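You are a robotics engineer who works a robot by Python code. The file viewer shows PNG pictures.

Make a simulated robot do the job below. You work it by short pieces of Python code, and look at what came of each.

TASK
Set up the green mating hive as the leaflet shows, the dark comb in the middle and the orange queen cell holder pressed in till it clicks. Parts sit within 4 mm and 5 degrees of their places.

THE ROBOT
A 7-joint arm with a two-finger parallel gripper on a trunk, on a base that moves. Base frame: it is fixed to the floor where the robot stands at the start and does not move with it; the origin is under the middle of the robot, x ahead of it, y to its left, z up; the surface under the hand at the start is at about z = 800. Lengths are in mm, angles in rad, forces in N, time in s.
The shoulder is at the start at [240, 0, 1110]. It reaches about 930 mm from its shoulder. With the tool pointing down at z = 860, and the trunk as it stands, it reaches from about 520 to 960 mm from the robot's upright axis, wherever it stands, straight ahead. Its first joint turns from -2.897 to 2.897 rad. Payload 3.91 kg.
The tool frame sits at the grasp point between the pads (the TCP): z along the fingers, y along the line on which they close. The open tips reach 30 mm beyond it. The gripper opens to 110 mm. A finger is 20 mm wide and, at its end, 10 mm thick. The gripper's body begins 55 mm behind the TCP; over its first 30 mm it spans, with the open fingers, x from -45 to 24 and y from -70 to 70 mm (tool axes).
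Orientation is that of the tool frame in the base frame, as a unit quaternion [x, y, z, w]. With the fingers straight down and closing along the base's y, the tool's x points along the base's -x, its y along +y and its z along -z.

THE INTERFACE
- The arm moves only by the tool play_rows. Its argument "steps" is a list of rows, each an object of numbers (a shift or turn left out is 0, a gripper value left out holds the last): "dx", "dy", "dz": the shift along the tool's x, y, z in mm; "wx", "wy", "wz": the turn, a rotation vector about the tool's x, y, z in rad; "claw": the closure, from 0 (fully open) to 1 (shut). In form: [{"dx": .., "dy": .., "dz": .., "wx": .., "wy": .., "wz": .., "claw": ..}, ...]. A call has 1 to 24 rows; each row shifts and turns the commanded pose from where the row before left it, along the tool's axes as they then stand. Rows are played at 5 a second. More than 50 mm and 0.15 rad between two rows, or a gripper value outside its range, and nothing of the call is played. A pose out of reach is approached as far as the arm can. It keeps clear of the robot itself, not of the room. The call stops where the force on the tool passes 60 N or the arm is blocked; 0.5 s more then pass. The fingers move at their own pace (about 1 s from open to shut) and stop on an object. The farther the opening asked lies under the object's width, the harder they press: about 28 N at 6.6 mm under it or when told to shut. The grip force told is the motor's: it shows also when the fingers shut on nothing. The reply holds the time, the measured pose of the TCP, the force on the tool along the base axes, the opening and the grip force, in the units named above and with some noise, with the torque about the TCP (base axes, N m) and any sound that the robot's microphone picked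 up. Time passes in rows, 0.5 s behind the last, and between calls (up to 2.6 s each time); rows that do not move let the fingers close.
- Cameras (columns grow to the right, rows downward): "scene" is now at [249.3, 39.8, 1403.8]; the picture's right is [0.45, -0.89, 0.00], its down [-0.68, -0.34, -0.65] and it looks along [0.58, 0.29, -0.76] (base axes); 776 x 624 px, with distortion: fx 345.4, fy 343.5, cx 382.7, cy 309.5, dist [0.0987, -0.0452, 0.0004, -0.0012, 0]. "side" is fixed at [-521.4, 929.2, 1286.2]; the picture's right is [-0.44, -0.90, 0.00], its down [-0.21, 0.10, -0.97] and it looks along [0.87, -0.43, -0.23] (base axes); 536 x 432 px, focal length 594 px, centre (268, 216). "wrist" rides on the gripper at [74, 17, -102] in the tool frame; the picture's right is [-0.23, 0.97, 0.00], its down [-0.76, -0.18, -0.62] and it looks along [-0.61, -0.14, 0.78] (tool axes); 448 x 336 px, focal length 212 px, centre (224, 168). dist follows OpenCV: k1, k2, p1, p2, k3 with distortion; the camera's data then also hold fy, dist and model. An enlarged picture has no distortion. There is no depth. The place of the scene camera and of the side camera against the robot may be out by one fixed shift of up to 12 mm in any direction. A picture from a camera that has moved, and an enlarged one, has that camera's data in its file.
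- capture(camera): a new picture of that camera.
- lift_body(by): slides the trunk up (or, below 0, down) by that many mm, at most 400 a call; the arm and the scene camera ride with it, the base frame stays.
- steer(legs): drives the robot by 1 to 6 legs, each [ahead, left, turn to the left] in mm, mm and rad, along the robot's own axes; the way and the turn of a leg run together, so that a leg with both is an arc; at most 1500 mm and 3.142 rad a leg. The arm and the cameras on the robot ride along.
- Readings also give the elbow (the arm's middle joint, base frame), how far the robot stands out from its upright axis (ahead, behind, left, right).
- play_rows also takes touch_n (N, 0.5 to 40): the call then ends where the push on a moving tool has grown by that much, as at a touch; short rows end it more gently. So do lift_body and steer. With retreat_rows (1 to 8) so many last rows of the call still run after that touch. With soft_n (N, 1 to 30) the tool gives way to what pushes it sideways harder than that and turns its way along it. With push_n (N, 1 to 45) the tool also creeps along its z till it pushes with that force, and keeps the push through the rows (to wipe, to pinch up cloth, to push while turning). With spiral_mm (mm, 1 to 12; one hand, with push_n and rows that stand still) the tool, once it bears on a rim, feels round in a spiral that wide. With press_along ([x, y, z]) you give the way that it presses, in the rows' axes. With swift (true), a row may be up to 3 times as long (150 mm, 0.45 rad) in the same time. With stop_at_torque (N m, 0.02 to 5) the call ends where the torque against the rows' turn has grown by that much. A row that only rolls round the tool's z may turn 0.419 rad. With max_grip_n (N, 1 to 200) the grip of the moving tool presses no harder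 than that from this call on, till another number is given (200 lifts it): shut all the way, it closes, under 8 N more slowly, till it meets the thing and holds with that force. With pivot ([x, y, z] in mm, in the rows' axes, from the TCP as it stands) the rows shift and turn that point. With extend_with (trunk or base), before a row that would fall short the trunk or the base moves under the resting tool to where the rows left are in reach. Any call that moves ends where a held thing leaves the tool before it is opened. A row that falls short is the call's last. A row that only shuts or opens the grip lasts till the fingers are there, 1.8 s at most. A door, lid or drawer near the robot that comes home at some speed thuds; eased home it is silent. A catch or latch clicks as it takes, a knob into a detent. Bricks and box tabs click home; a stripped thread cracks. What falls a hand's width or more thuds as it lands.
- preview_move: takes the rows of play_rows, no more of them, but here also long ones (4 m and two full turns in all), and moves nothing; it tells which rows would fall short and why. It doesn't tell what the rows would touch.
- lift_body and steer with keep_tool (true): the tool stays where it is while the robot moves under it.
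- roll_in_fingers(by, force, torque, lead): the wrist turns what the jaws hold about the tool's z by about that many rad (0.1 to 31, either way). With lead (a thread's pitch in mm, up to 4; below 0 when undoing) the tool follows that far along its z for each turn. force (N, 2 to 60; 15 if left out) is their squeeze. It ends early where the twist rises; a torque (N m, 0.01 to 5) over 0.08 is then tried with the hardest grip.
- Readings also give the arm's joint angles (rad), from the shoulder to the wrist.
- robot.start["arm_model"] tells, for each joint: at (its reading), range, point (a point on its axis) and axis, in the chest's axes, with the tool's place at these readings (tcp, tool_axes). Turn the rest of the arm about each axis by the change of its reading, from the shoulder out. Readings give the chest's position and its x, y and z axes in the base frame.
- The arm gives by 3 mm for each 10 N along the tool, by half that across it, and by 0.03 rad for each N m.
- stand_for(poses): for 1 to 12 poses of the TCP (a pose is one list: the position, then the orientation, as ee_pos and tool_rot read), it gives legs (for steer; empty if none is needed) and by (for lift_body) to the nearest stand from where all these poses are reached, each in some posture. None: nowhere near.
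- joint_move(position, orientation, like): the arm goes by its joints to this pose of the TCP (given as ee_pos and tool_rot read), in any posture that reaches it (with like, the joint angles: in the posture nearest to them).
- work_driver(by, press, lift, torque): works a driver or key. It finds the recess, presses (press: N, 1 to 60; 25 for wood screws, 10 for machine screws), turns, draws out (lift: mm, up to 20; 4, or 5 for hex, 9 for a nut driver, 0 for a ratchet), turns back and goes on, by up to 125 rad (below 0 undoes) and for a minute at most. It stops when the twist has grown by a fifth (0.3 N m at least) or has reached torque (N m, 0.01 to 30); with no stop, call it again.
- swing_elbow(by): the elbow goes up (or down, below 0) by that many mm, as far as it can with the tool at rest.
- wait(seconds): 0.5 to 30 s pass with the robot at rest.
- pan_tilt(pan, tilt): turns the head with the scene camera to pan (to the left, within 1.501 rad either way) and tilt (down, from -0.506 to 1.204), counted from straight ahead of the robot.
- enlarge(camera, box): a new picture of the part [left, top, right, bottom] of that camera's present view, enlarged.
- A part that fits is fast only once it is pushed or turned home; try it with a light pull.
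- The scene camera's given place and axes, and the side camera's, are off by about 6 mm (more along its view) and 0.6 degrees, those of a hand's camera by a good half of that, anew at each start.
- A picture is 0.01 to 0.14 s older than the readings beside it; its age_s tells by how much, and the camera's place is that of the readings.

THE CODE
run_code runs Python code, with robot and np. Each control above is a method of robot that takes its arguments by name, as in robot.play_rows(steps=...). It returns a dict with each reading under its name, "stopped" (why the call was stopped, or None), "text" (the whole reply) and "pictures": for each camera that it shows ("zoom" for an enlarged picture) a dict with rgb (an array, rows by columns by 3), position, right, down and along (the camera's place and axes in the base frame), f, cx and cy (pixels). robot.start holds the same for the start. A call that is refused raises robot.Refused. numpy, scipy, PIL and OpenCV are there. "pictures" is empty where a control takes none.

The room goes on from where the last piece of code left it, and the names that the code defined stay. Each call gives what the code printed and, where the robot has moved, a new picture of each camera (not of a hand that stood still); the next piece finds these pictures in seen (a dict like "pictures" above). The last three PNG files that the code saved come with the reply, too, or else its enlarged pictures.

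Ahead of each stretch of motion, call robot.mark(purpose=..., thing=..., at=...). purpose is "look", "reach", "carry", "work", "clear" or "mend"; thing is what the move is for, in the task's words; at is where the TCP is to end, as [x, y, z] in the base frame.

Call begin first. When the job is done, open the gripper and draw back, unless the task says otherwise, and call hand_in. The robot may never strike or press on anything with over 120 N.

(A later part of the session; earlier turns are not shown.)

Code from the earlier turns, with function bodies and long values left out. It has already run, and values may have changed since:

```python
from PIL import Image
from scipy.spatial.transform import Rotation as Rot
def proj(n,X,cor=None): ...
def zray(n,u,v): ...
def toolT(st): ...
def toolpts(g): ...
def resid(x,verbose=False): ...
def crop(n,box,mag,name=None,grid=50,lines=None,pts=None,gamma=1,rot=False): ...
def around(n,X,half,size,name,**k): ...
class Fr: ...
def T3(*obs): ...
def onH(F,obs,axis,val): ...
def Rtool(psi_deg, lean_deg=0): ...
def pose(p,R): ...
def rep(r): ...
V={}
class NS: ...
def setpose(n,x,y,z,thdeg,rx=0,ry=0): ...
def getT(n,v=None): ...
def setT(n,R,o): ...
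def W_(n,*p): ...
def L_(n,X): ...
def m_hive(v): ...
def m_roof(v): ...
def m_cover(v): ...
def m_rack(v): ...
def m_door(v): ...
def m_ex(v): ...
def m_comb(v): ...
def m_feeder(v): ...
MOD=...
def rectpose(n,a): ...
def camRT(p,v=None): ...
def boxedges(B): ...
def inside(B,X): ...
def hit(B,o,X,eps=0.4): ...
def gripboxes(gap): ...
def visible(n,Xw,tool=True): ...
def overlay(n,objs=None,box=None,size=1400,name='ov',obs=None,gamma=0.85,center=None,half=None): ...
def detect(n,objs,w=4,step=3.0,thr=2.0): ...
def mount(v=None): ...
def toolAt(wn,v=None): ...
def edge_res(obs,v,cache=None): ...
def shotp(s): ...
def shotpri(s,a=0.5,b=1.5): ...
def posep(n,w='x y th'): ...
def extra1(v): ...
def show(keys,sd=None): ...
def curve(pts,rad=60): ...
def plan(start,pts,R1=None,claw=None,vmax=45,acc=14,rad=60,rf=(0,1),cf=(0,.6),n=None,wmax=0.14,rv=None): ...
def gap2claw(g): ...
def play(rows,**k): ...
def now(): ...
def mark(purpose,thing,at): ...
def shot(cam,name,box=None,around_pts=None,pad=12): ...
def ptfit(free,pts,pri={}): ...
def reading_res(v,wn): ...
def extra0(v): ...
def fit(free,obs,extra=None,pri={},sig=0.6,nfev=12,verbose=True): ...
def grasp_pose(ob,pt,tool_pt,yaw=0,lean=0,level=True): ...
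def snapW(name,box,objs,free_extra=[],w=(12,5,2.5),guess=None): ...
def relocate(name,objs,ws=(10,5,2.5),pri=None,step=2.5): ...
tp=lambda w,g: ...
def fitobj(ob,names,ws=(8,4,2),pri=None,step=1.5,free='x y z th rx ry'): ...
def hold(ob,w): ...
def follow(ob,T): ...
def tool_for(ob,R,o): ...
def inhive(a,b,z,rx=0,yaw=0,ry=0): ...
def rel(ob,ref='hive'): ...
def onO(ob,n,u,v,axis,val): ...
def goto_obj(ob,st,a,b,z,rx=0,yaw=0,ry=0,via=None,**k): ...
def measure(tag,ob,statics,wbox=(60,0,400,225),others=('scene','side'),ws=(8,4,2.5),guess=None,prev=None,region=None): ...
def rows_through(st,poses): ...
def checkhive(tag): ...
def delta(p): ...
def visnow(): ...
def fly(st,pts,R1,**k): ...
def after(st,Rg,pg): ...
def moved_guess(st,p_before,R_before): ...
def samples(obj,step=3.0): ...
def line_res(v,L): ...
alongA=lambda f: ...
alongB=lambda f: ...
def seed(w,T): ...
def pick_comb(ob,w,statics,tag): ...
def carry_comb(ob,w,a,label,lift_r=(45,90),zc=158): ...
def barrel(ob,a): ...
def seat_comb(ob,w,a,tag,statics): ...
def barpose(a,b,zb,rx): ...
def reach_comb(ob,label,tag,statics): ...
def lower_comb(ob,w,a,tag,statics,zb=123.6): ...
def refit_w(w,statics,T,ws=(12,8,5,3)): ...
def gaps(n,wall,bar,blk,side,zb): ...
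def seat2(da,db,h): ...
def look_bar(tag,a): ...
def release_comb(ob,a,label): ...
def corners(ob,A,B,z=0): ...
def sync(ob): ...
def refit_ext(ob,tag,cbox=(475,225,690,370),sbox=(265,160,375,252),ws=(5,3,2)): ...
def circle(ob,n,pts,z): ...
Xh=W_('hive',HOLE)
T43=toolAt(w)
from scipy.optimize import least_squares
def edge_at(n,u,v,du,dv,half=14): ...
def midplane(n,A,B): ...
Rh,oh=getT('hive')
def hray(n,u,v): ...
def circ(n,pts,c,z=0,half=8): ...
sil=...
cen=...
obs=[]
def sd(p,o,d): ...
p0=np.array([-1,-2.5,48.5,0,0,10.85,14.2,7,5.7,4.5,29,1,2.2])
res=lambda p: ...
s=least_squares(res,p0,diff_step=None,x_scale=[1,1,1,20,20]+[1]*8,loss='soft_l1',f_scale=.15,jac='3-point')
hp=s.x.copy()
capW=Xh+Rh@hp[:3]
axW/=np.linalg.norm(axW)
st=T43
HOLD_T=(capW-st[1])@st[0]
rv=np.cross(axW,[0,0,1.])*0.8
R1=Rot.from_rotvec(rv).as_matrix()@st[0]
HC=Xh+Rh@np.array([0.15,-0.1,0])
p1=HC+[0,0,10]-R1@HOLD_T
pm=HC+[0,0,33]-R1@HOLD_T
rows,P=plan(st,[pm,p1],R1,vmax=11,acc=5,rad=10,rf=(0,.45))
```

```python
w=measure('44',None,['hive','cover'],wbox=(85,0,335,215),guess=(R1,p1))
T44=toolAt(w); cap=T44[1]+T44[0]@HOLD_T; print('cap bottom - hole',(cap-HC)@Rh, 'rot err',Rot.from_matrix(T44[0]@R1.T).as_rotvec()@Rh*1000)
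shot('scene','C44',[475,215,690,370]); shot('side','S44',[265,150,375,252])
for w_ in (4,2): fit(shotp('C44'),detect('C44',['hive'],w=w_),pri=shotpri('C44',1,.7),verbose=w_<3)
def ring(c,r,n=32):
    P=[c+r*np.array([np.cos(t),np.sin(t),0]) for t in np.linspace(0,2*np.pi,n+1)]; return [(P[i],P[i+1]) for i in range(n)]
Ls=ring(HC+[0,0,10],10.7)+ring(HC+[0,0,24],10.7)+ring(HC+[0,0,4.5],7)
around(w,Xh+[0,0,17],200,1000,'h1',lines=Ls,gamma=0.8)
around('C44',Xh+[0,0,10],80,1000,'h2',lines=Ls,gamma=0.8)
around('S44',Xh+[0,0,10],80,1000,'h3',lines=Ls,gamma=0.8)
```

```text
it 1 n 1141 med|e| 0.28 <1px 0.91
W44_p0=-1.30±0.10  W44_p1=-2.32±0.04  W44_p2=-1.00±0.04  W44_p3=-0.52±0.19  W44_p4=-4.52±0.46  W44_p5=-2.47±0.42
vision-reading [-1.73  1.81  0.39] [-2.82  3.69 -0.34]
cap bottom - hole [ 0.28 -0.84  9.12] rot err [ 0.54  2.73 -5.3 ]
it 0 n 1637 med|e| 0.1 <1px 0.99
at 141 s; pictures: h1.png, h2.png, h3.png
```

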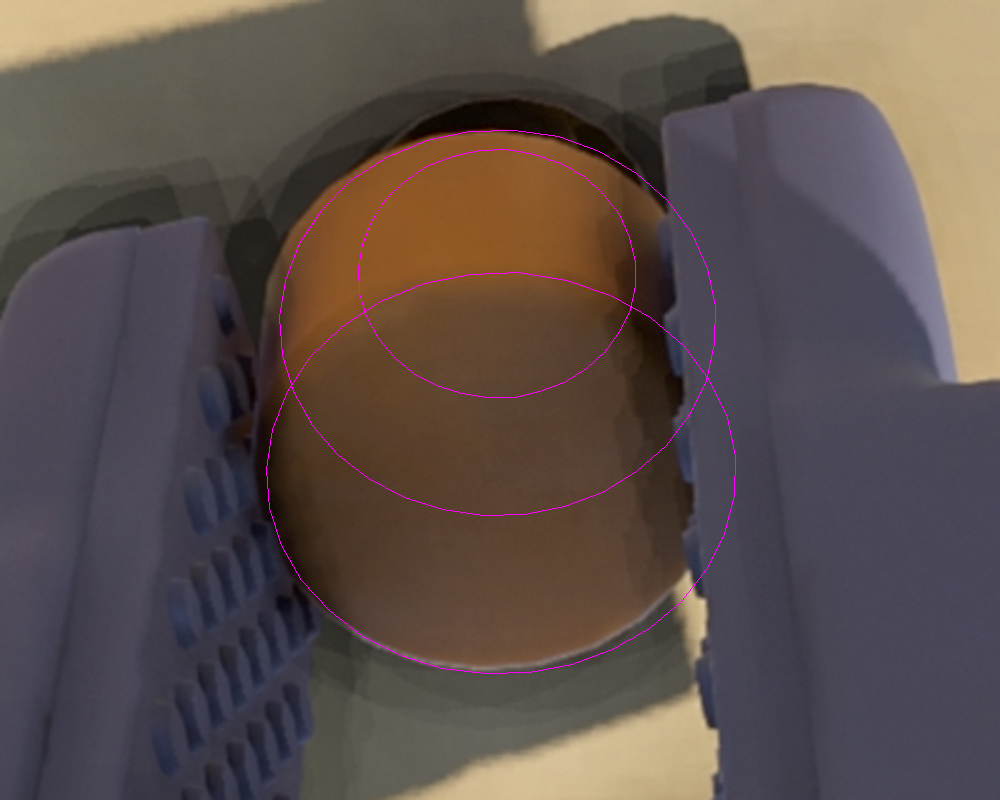

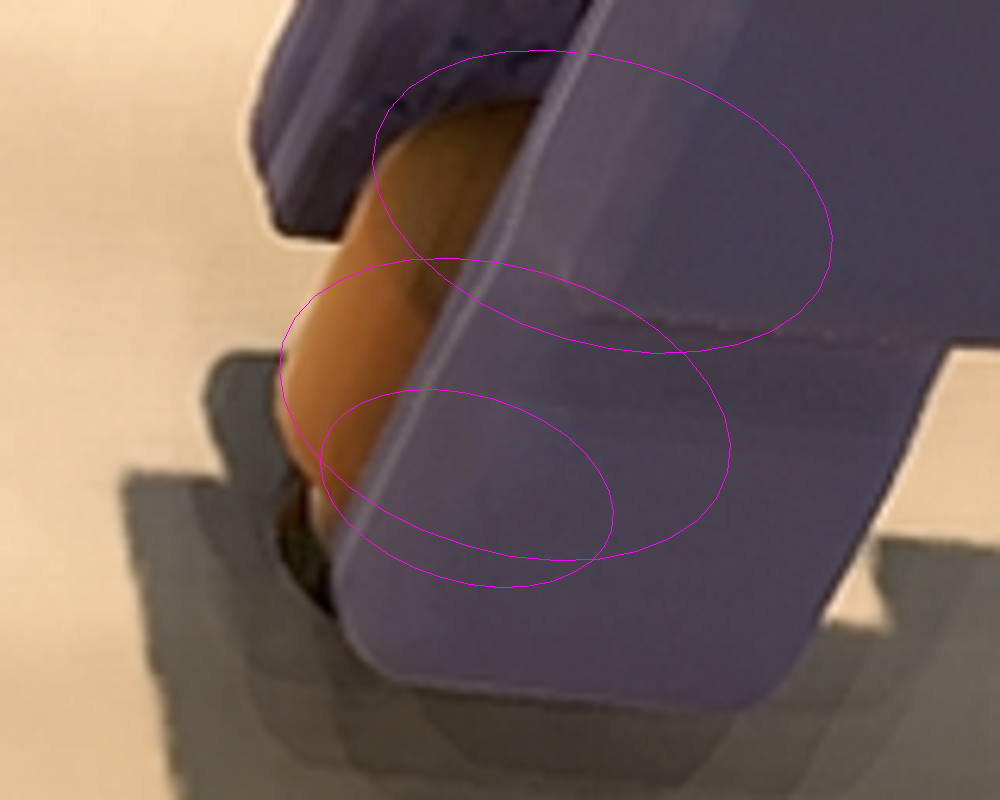

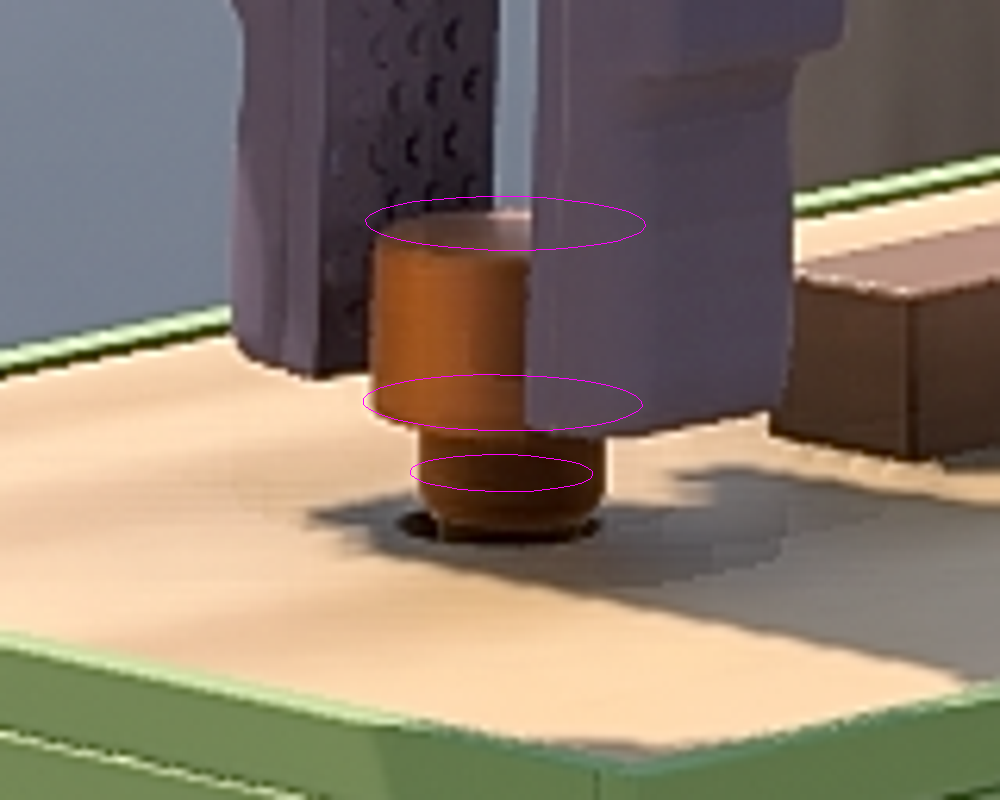

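```python
st=T44; c=Rh@np.array([-0.25,0.75,0])
zs=np.cumsum([0.6,1.2,1.6,1.6,1.5,1.4,1.2]+[1.0]*8)
poses=[(st[0],st[1]+c*min(1,(k+1.5)/2)-[0,0,z]) for k,z in enumerate(zs)]
rows=rows_through(st,poses)
mark('work','orange queen cell holder',st[1]+c-[0,0,9.1])
r=play(rows,touch_n=16)
print(r['text'])
```

```text
stop: stopped in row 15: the force on the tool changed by as much as was asked; the commanded pose now lies on the row's line, as far along as the tool got | pos [937.1, 98.8, 959.8] rot [0.591, 0.807, 0.007, 0.003] F [-0.7, -0.2, 3.9] T [-0.04, 0.0, -0.02] gap 20.4 gf 28.3
    {'clock': 145.0, 'joint angles': [0.805, 1.674, -1.536, 1.552, -1.471, 1.593, -1.129], 'elbow': [646.5, -123.1, 1148.0], "joints allow a turn about the tool's z of": [4.189, -1.745], 'trunk travel left (down, up)': [-625.0, 58.0], 'robot x, y, heading': [135.5, 110.2, 0.003], 'chest position': [275.8, 111.8, 1108.6], 'heard': 'snap', 'stopped in row 15': "the force on the tool changed by as much as was asked; the commanded pose now lies on the row's line, as far along as the tool got"}
clock: 145.0
ee_pos: [937.1, 98.8, 959.8]
tool_rot: [0.591, 0.807, 0.007, 0.003]
ft_force: [-0.7, -0.2, 3.9]
torque: [-0.04, 0.0, -0.02]
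finger_gap: 20.4
finger_force: 28.3
joint angles: [0.805, 1.674, -1.536, 1.552, -1.471, 1.593, -1.129]
elbow: [646.5, -123.1, 1148.0]
joints allow a turn about the tool's z of: [4.189, -1.745]
trunk travel left (down, up): [-625.0, 58.0]
robot x, y, heading: [135.5, 110.2, 0.003]
stands out: [863.0, 340.0, 340.0, 340.0]
chest position: [275.8, 111.8, 1108.6]
chest axes: [[1.0, -0.0018, 0.0003], [0.0018, 1.0, 0.0], [-0.0003, 0.0, 1.0]]
head pan, tilt: [0.466, 0.869]
heard: snap
stopped in row 15: the force on the tool changed by as much as was asked; the commanded pose now lies on the row's line, as far along as the tool got
at 145 s; pictures: scene, wrist, side
```

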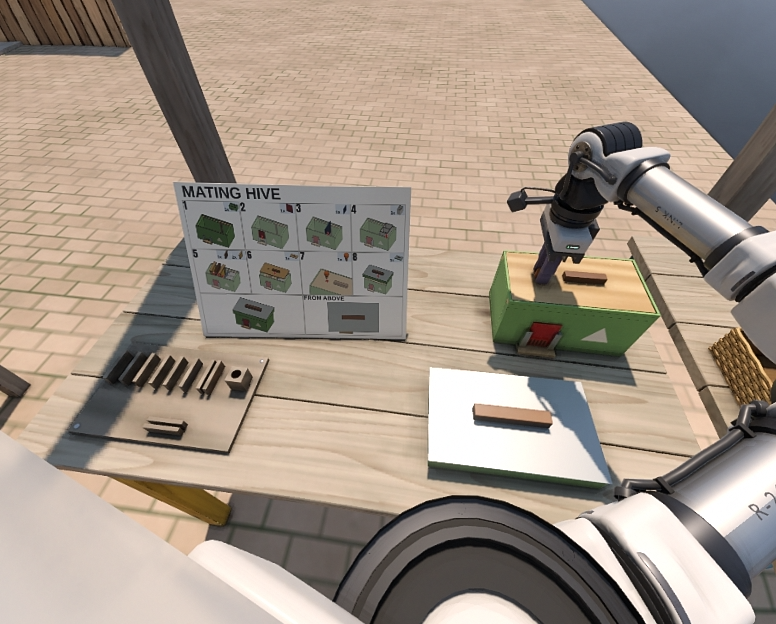

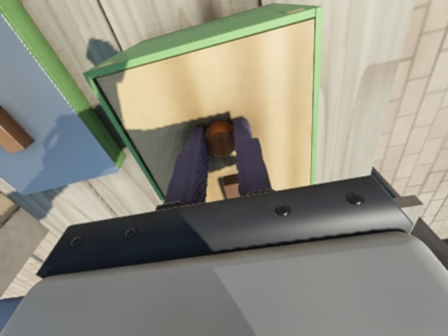

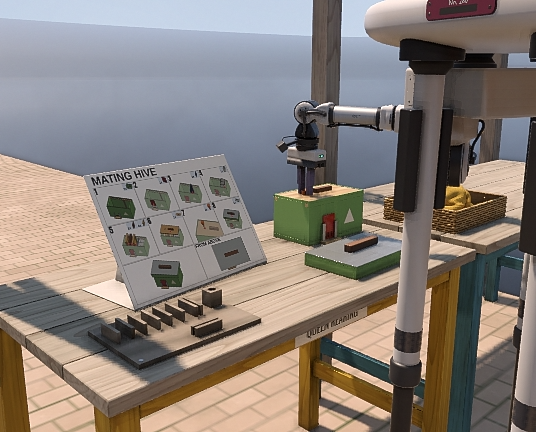

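```python
w=measure('45',None,['hive','cover'],wbox=(80,0,335,215),guess=(T44[0],T44[1]+c-[0,0,9.1]))
T45=toolAt(w); cap=T45[1]+T45[0]@HOLD_T; print('cap bottom - hole',(cap-HC)@Rh)
refit_ext('cover','45',cbox=(475,215,690,370),sbox=(265,150,375,252))
Ls=ring(HC+[0,0,0],10.7)+ring(HC+[0,0,14],10.7)
around(w,Xh+[0,0,7],200,1000,'h1',lines=Ls,gamma=0.8)
around('C45',Xh+[0,0,5],80,1000,'h2',lines=Ls,gamma=0.8)
around('S45',Xh+[0,0,5],80,1000,'h3',lines=Ls,gamma=0.8)
```

```text
it 1 n 1129 med|e| 0.22 <1px 0.9
W45_p0=-4.26±0.10  W45_p1=-2.34±0.04  W45_p2=-2.54±0.04  W45_p3=-0.04±0.19  W45_p4=0.94±0.45  W45_p5=0.20±0.41
vision-reading [-1.85  1.43  0.16] [-1.33  0.1   0.25]
cap bottom - hole [-0.21  0.19 -0.4 ]
it 0 n 1628 med|e| 0.09 <1px 0.99
it 0 n 874 med|e| 0.24 <1px 0.98
cover_x=953.44±0.14  cover_y=44.26±0.05  cover_z=921.96±0.10  cover_th=3449.96±1.21  cover_rx=-0.02±1.14  cover_ry=0.27±0.79
cover in hive [ -0.24   0.97 120.95] yaw,rx,ry deg [179.99  -0.     0.02]
at 145 s; pictures: h1.png, h2.png, h3.png
```

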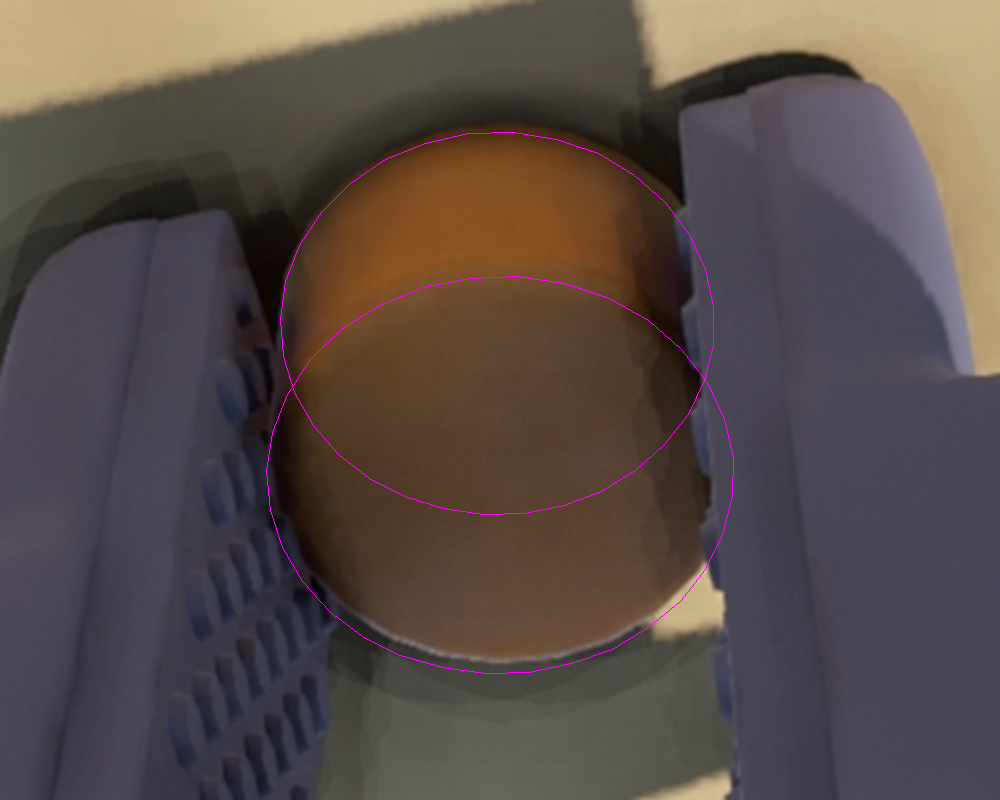

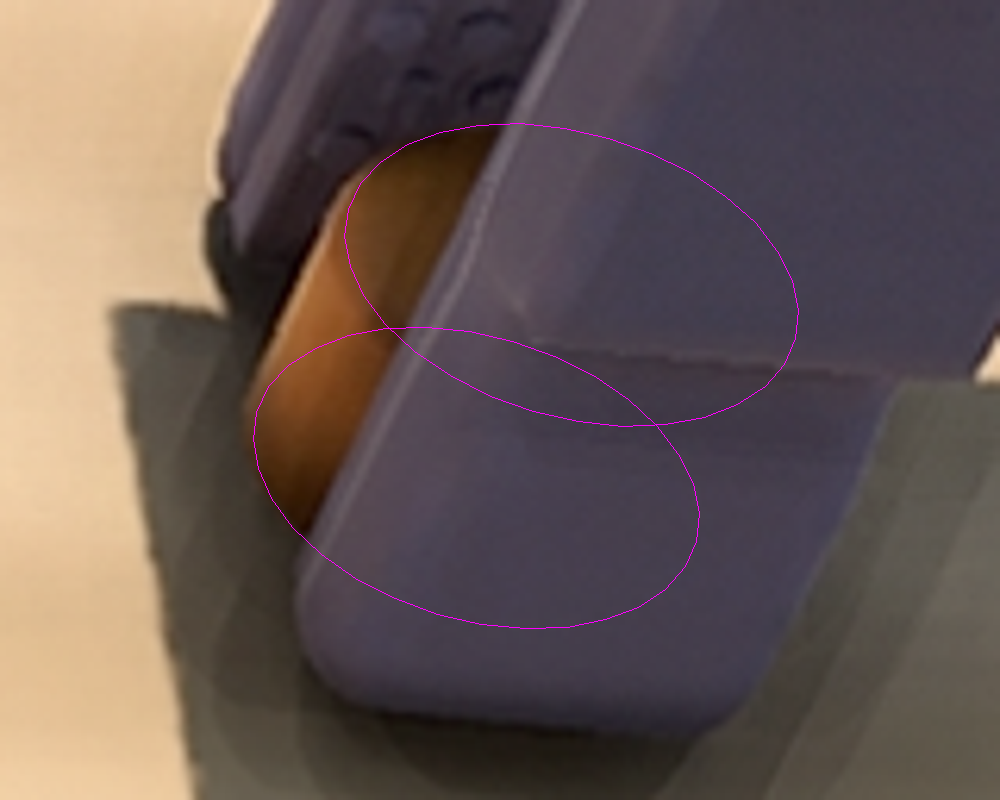

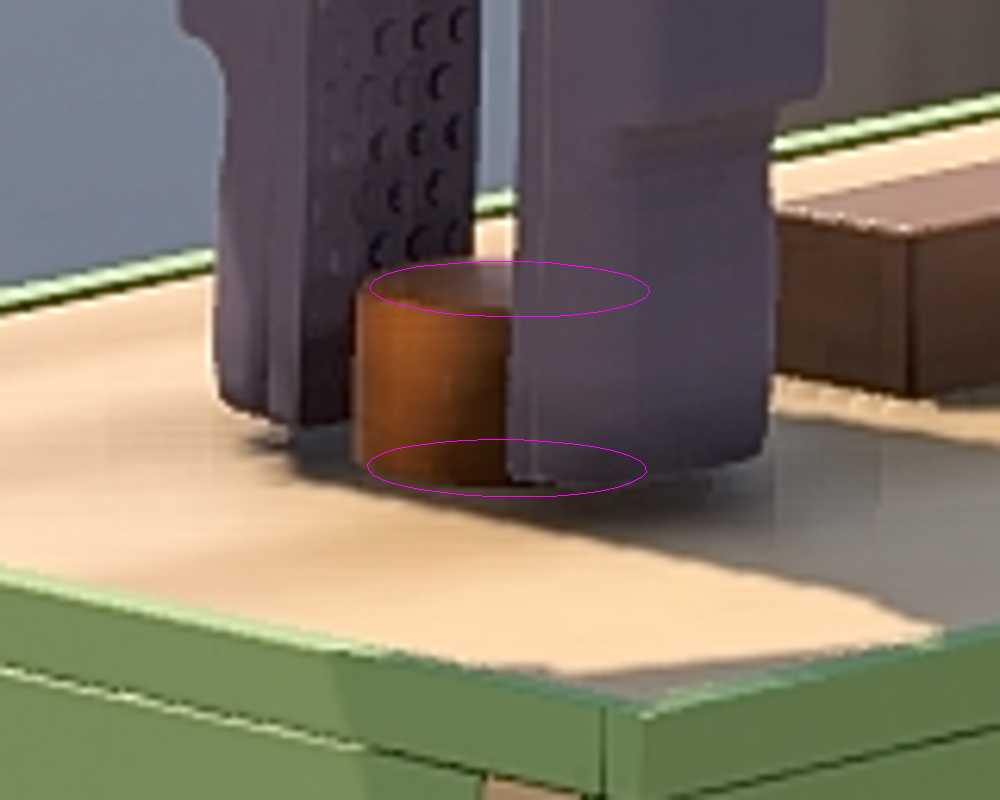

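```python
st=T45
poses=[(st[0],st[1]+[0,0,z]) for z in (1.0,2.0,2.8)]
mark('work','orange queen cell holder',st[1]+[0,0,1.7])
r=play(rows_through(st,poses))
```

```text
stop: None | pos [936.9, 99.2, 960.3] rot [0.591, 0.807, 0.009, -0.001] F [0.5, 0.2, 0.1] T [0.0, -0.01, 0.01] gap 20.4 gf 28.0
    {'clock': 145.9, 'joint angles': [0.806, 1.672, -1.532, 1.55, -1.466, 1.595, -1.131], 'elbow': [650.3, -122.7, 1148.7], "joints allow a turn about the tool's z of": [4.189, -1.745], 'trunk travel left (down, up)': [-625.0, 58.0], 'robot x, y, heading': [135.5, 110.2, 0.003], 'chest position': [276.1, 111.8, 1108.6]}
at 146 s; pictures: scene, wrist, side
```

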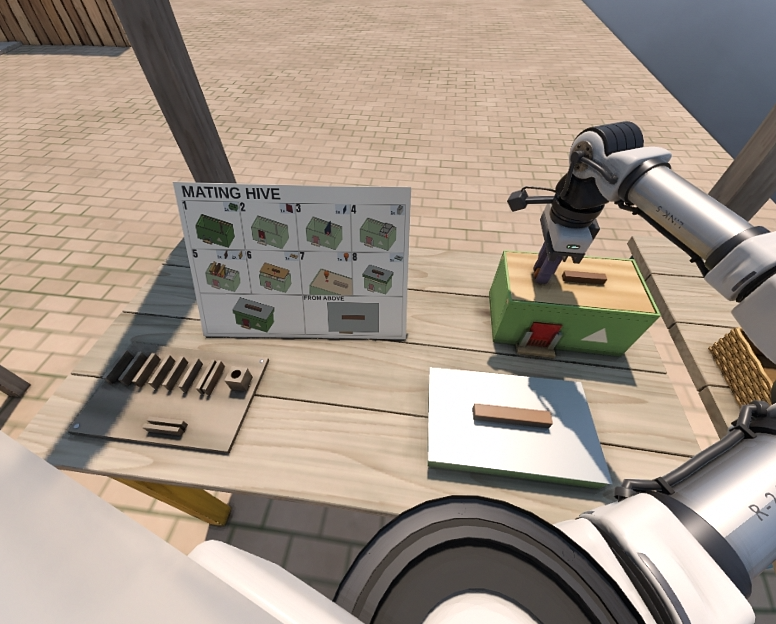

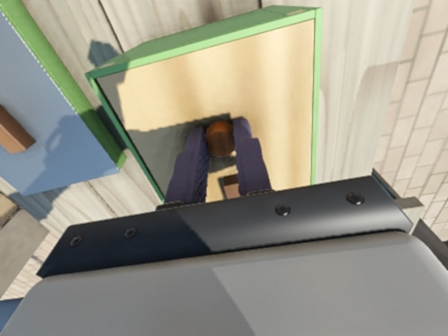

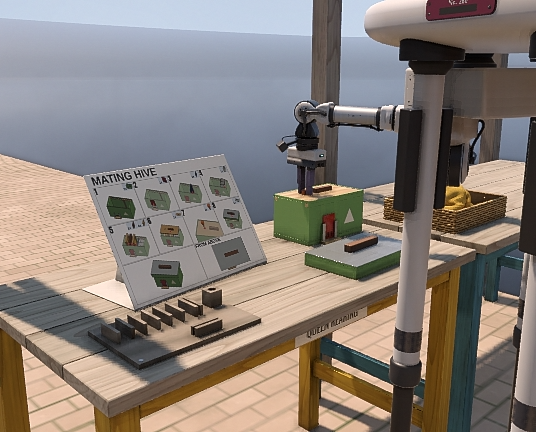

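```python
w=measure('46',None,['hive'],wbox=(80,0,335,215),guess=(T45[0],T45[1]+[0,0,1]))
T46=toolAt(w); cap=T46[1]+T46[0]@HOLD_T; print('cap bottom - hole',(cap-HC)@Rh)
refit_ext('cover','46',cbox=(475,215,690,370),sbox=(265,150,375,252))
print('hole in hive',L_('hive',W_('cover',58.5,-0.15,5.5)))
a=around('S45',Xh+Rh@[10,0,0],(170,75),1200,None,gamma=0.8); b=around('S46',Xh+Rh@[10,0,0],(170,75),1200,None,gamma=0.8)
im=Image.new('RGB',(1200,a.size[1]*2)); im.paste(a,(0,0)); im.paste(b,(0,a.size[1])); im.save('h1.png')
a=around('C45',Xh+Rh@[-10,0,0],(220,100),1200,None,gamma=0.8); b=around('C46',Xh+Rh@[-10,0,0],(220,100),1200,None,gamma=0.8)
im=Image.new('RGB',(1200,a.size[1]*2)); im.paste(a,(0,0)); im.paste(b,(0,a.size[1])); im.save('h2.png')
```

```text
it 1 n 188 med|e| 0.35 <1px 0.75
W46_p0=-3.58±0.61  W46_p1=-1.53±0.25  W46_p2=-2.39±0.08  W46_p3=-3.65±1.50  W46_p4=0.97±2.97  W46_p5=-2.64±1.92
vision-reading [-1.34  1.21  0.48] [-6.8  -0.08  2.55]
cap bottom - hole [-0.4   0.44  0.41]
it 0 n 1616 med|e| 0.09 <1px 0.97
it 0 n 942 med|e| 0.22 <1px 0.96
cover_x=952.95±0.13  cover_y=44.94±0.05  cover_z=922.39±0.09  cover_th=3450.36±1.25  cover_rx=1.32±1.04  cover_ry=-2.81±0.78
cover in hive [ -1.04   0.71 121.38] yaw,rx,ry deg [-179.99    0.08   -0.16]
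hole in hive [-59.52   0.85 127.04]
at 146 s; pictures: h1.png, h2.png
```

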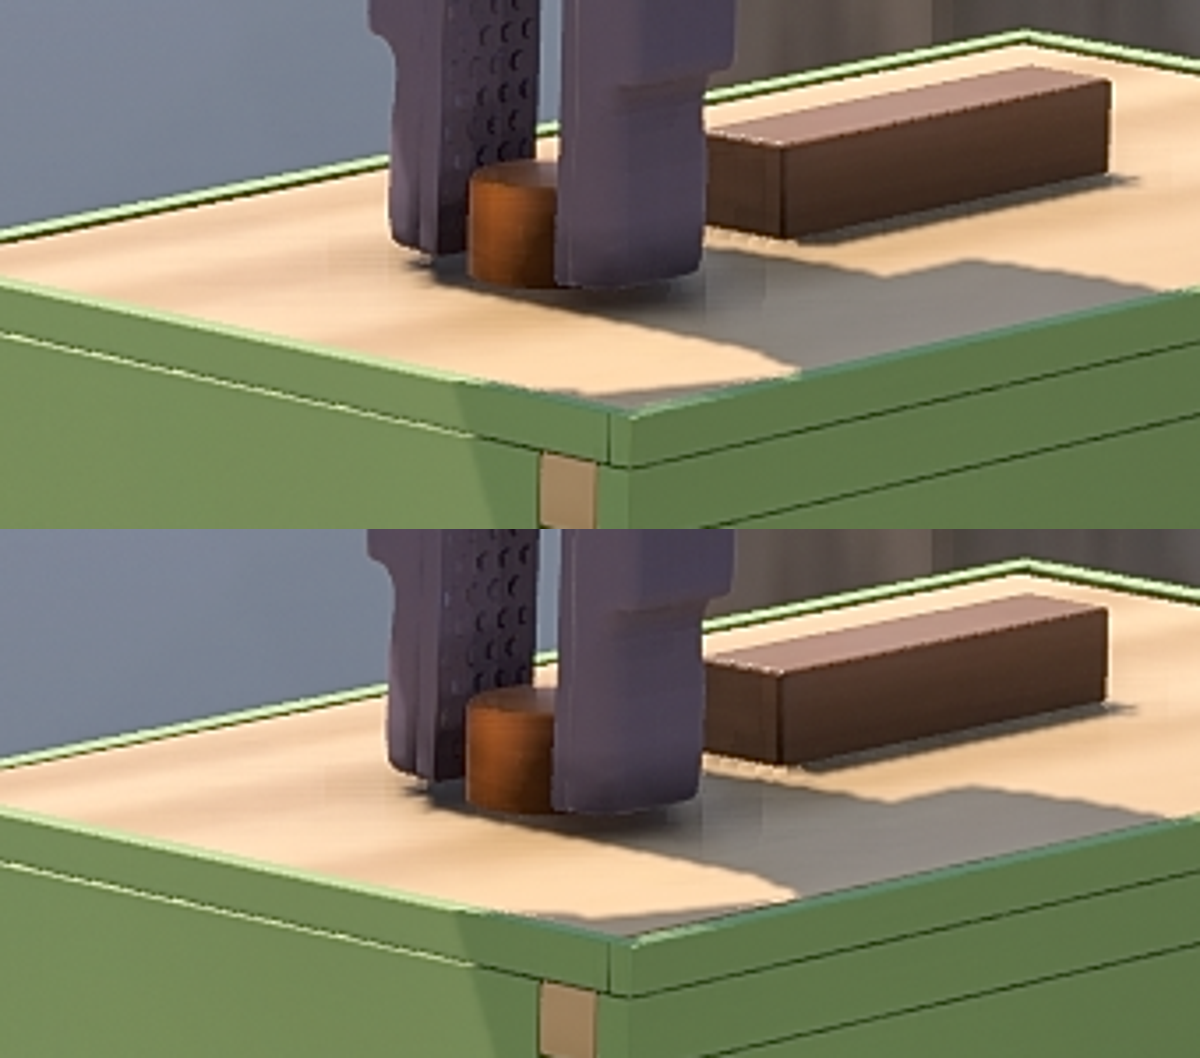

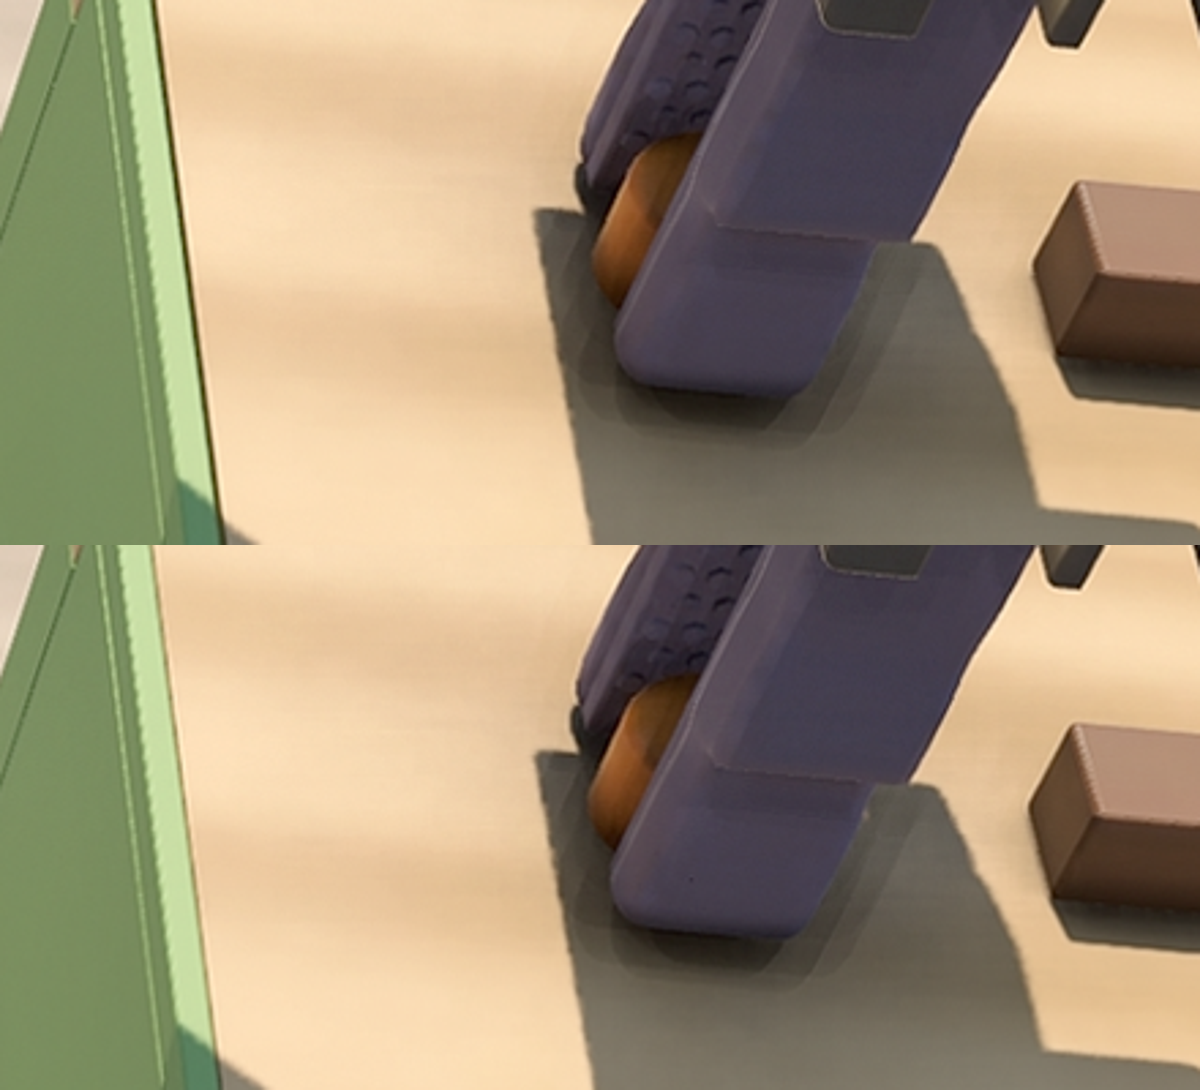

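```python
print({k:round(v,2) for k,v in V.items() if k.startswith('r') and not k.startswith('rack') and len(k)<9})
print(np.array(MOD['roof'](NS(V))).round(1))
RgR,pgR=grasp_pose('roof',(0,0,V['rT']+3.2),(0,0,30),yaw=-90); print(RgR,pgR)
st0=(T46[0],T46[1]+Rh@[0.5,0,-1.2])
pts=[st0[1]+[0,0,42],W_('hive',-85,-130,195),pgR+[0,0,62],pgR]
rows,P=fly(st0,pts,RgR,vmax=42,acc=9,rad=32)
print(len(rows)); print(np.array([L_('hive',p) for p in P]).round(1))
print(robot.preview_move(steps=rows)['text'][:800])
# roof as it lies now, scene + side
T0=getT('roof')
B=np.array(MOD['roof'](NS(V))); lo=B[:,0::2].min(0); hi=B[:,1::2].max(0)
pr=[W_('roof',a,b,z) for a in (lo[0],hi[0]) for b in (lo[1],hi[1]) for z in (lo[2],hi[2])]+[W_('hive',a,b,z) for a in (-120,120) for b in (-70,70) for z in (0,127)]
shot('scene','C46r',around_pts=pr,pad=12); shot('side','S46r',around_pts=pr,pad=6)
for w_ in (4,2): fit(shotp('C46r'),detect('C46r',['hive'],w=w_),pri=shotpri('C46r',1,.7),verbose=w_<3)
fitobj('roof',['C46r','S46r'],ws=(5,3,2)); print(getT('roof')[1]-T0[1])
overlay('C46r',['roof','hive'],name='h1',size=1300)
```

```text
{'rA': 131.19, 'rB': 81.66, 'rT': 34.48, 'rAi': 129.43, 'rBi': 79.79, 'rhA': 58.98, 'rhB': 10.37, 'rhT': 53.73, 'rhc': 0.0, 'roof_x': 684.06, 'roof_y': 76.34, 'roof_z': 801.01, 'roof_th': 344.23, 'roof_rx': 0.0, 'roof_ry': 0.0}
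[[-131.2  131.2  -81.7   81.7   33.7   34.5]
 [-129.4  129.4  -79.8   79.8    0.    34.5]
 [ -59.    59.   -10.4   10.4   33.5   53.7]]
[[-0.34  0.94  0.  ]
 [ 0.94  0.34  0.  ]
 [ 0.    0.   -1.  ]] [684.06  76.34 868.68]
13
[[ -58.7    1.   164. ]
 [ -58.8    0.1  178.2]
 [ -61.4  -12.8  196.3]
 [ -67.7  -44.   198.7]
 [ -75.7  -84.4  196.9]
 [ -84.1 -125.   192.5]
 [ -92.6 -162.6  176.6]
 [-101.1 -198.2  156.5]
 [-109.  -231.5  135.4]
 [-112.2 -245.1  108. ]
 [-112.4 -245.9   85.6]
 [-112.4 -245.9   72.2]
 [-112.4 -245.9   67.7]]
every row is in reach
it 1 n 1617 med|e| 0.12 <1px 0.99
it 1 n 2394 med|e| 0.28 <1px 0.96
roof_x=683.68±0.05  roof_y=76.27±0.03  roof_z=801.05±0.05  roof_th=343.48±0.34  roof_rx=0.10±0.77  roof_ry=-0.49±0.47
[-0.38 -0.07  0.05]
at 146 s; pictures: scene, wrist, side, h1.png
```

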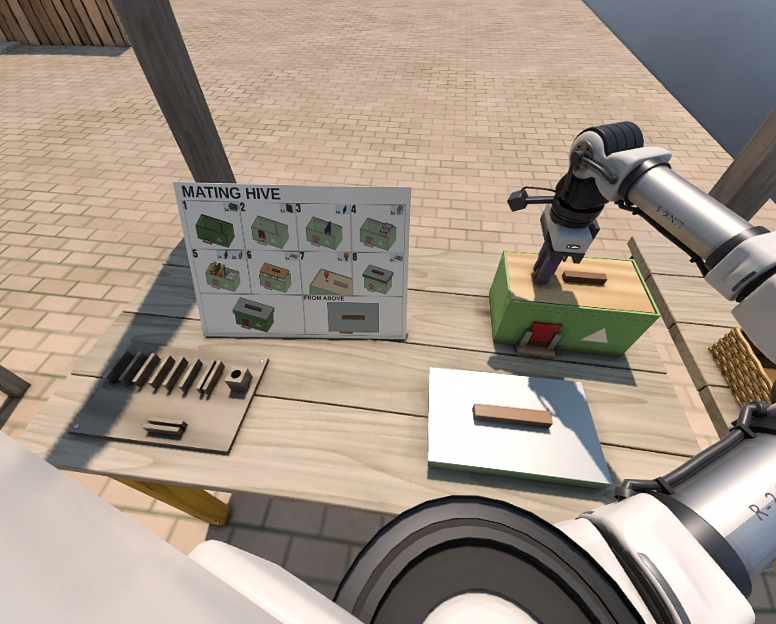

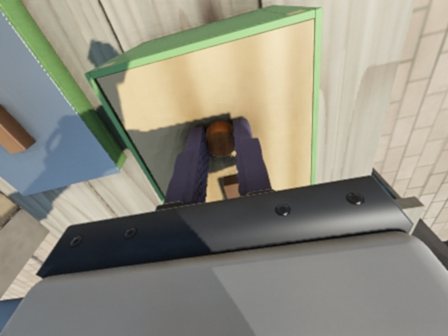

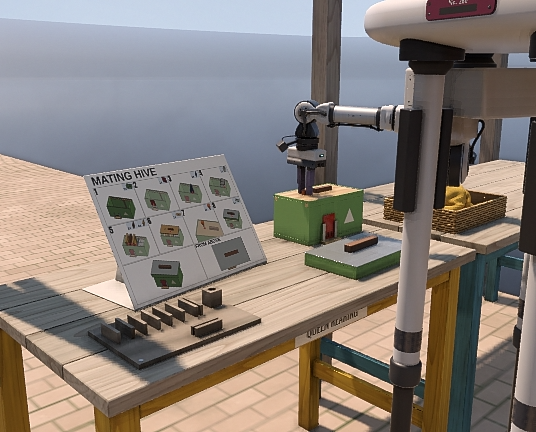

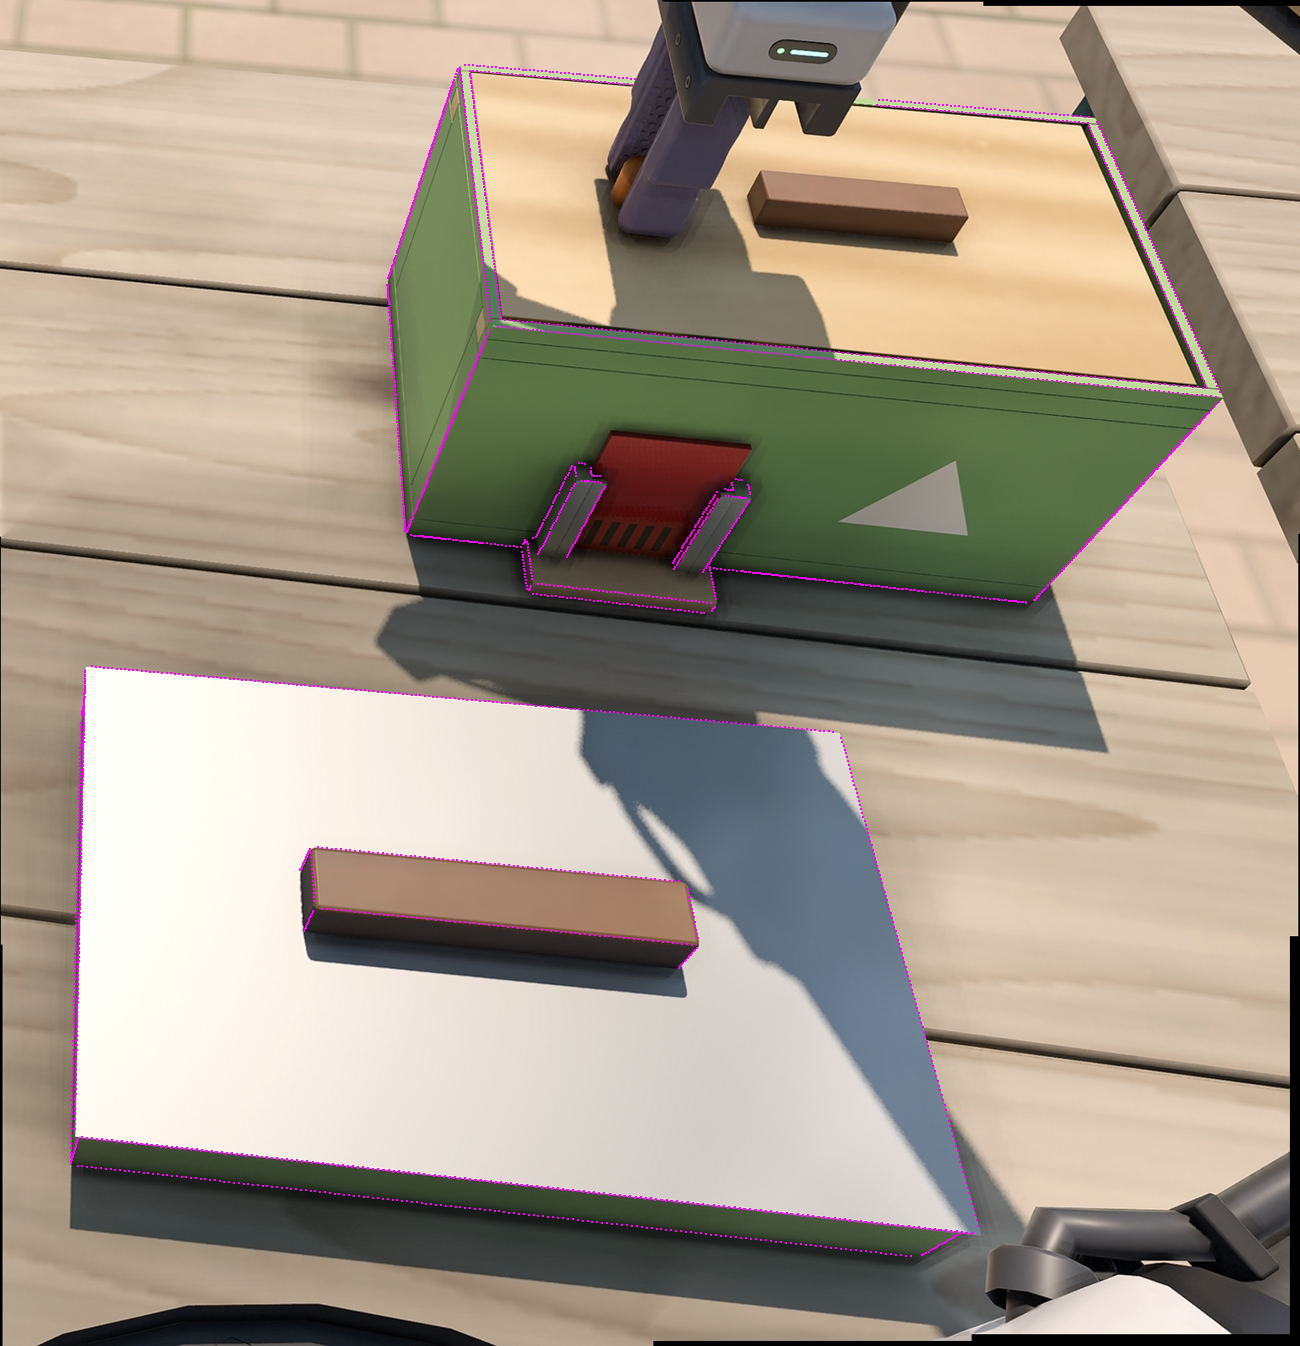

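```python
RgR,pgR=grasp_pose('roof',(0,0,V['rT']+3.5),(0,0,30),yaw=-90)
st0=(T46[0],T46[1]+Rh@[0.5,0,-1.4])
mark('clear','orange queen cell holder',st0[1])
r=play(rows_through(T46,[st0])+[{}]+[{'claw':gap2claw(42)}])
assert not r.get('stopped') and r['finger_gap']>36
st0=(st0[0],st0[1]+[0,0,0.3])
pts=[st0[1]+[0,0,42],W_('hive',-85,-130,195),pgR+[0,0,62],pgR]
rows,P=fly(st0,pts,RgR,vmax=42,acc=8,rad=32)
mark('reach','roof',pgR)
r=play(rows)
after(st0,RgR,pgR)
```

```text
stop: None | pos [938.6, 97.0, 958.7] rot [0.591, 0.807, 0.009, 0.0] F [0.2, 0.4, 0.4] T [0.02, 0.0, 0.01] gap 42.4 gf 0.1
    {'clock': 146.9, 'mean force': [0.08, 0.03, 0.3], 'joint angles': [0.808, 1.67, -1.534, 1.552, -1.468, 1.593, -1.133], 'elbow': [650.3, -122.7, 1148.7], "joints allow a turn about the tool's z of": [4.189, -1.745], 'trunk travel left (down, up)': [-625.0, 58.0], 'robot x, y, heading': [135.5, 110.1, 0.003], 'chest position': [275.9, 111.8, 1108.7]}
stop: None | pos [686.0, 75.8, 867.5] rot [0.576, 0.818, 0.005, 0.0] F [0.0, 0.4, -0.3] T [0.02, -0.01, -0.03] gap 42.4 gf 0.1
    {'clock': 150.0, 'joint angles': [1.335, 1.574, -1.703, 2.44, -1.674, 1.475, -0.806], 'elbow': [492.3, -229.3, 1110.3], "joints allow a turn about the tool's z of": [3.84, -2.094], 'trunk travel left (down, up)': [-625.0, 58.0], 'robot x, y, heading': [135.5, 110.1, 0.003], 'chest position': [275.2, 112.4, 1111.4]}
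arrived - target [ 0.63  2.15 -1.23] rot [ 8.17 -5.76  0.29] implied yaw err mrad -8.2
at 150 s; pictures: scene, wrist, side
```

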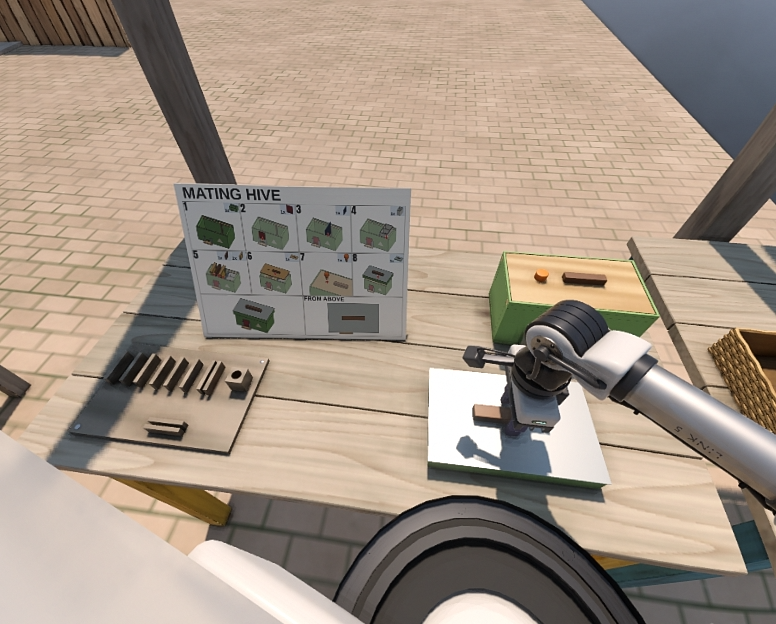

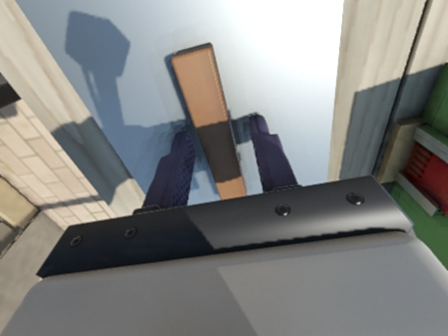

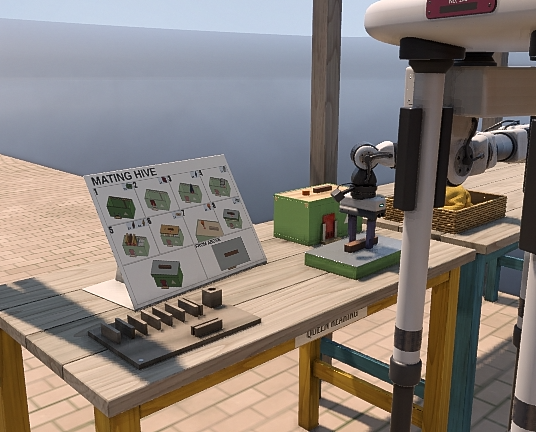

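```python
w=measure('47',None,['roof'],wbox=(20,0,400,215),guess=visnow())
T47=toolAt(w); Rr,orr=getT('roof'); print('tool - target (roof axes)',(T47[1]-pgR)@Rr,'rot',Rot.from_matrix(T47[0]@RgR.T).as_rotvec()@Rr*1000)
overlay(w,['roof'],name='h1',size=1100)
refit_ext('cover','47',cbox=(475,225,690,370),sbox=(265,160,375,252))
HC2=W_('cover',58.5,-0.15,5.5); print(L_('hive',HC2))
Ls=ring(HC2,10.7)+ring(HC2+[0,0,14],10.7)
around('C47',HC2+[0,0,5],80,800,'h2',lines=Ls,gamma=0.8)
around('S47',HC2+[0,0,5],80,800,'h3',lines=Ls,gamma=0.8)
```

```text
it 1 n 175 med|e| 0.15 <1px 0.99
W47_p0=-3.60±0.08  W47_p1=-3.02±0.14  W47_p2=-2.97±0.05  W47_p3=0.41±1.11  W47_p4=6.28±0.48  W47_p5=6.27±0.43
vision-reading [-2.02  2.5   1.48] [-0.67 -8.32 -1.68]
tool - target (roof axes) [-1.79  0.97 -0.05] rot [15.79  2.32 -1.36]
it 0 n 1018 med|e| 0.12 <1px 1.0
it 0 n 536 med|e| 0.22 <1px 0.92
cover_x=952.72±0.16  cover_y=44.37±0.08  cover_z=922.14±0.11  cover_th=3447.86±1.18  cover_rx=1.60±1.26  cover_ry=6.06±0.93
cover in hive [ -0.55   0.32 121.13] yaw,rx,ry deg [179.87   0.09   0.35]
[-59.09   0.61 126.28]
at 150 s; pictures: h1.png, h2.png, h3.png
```

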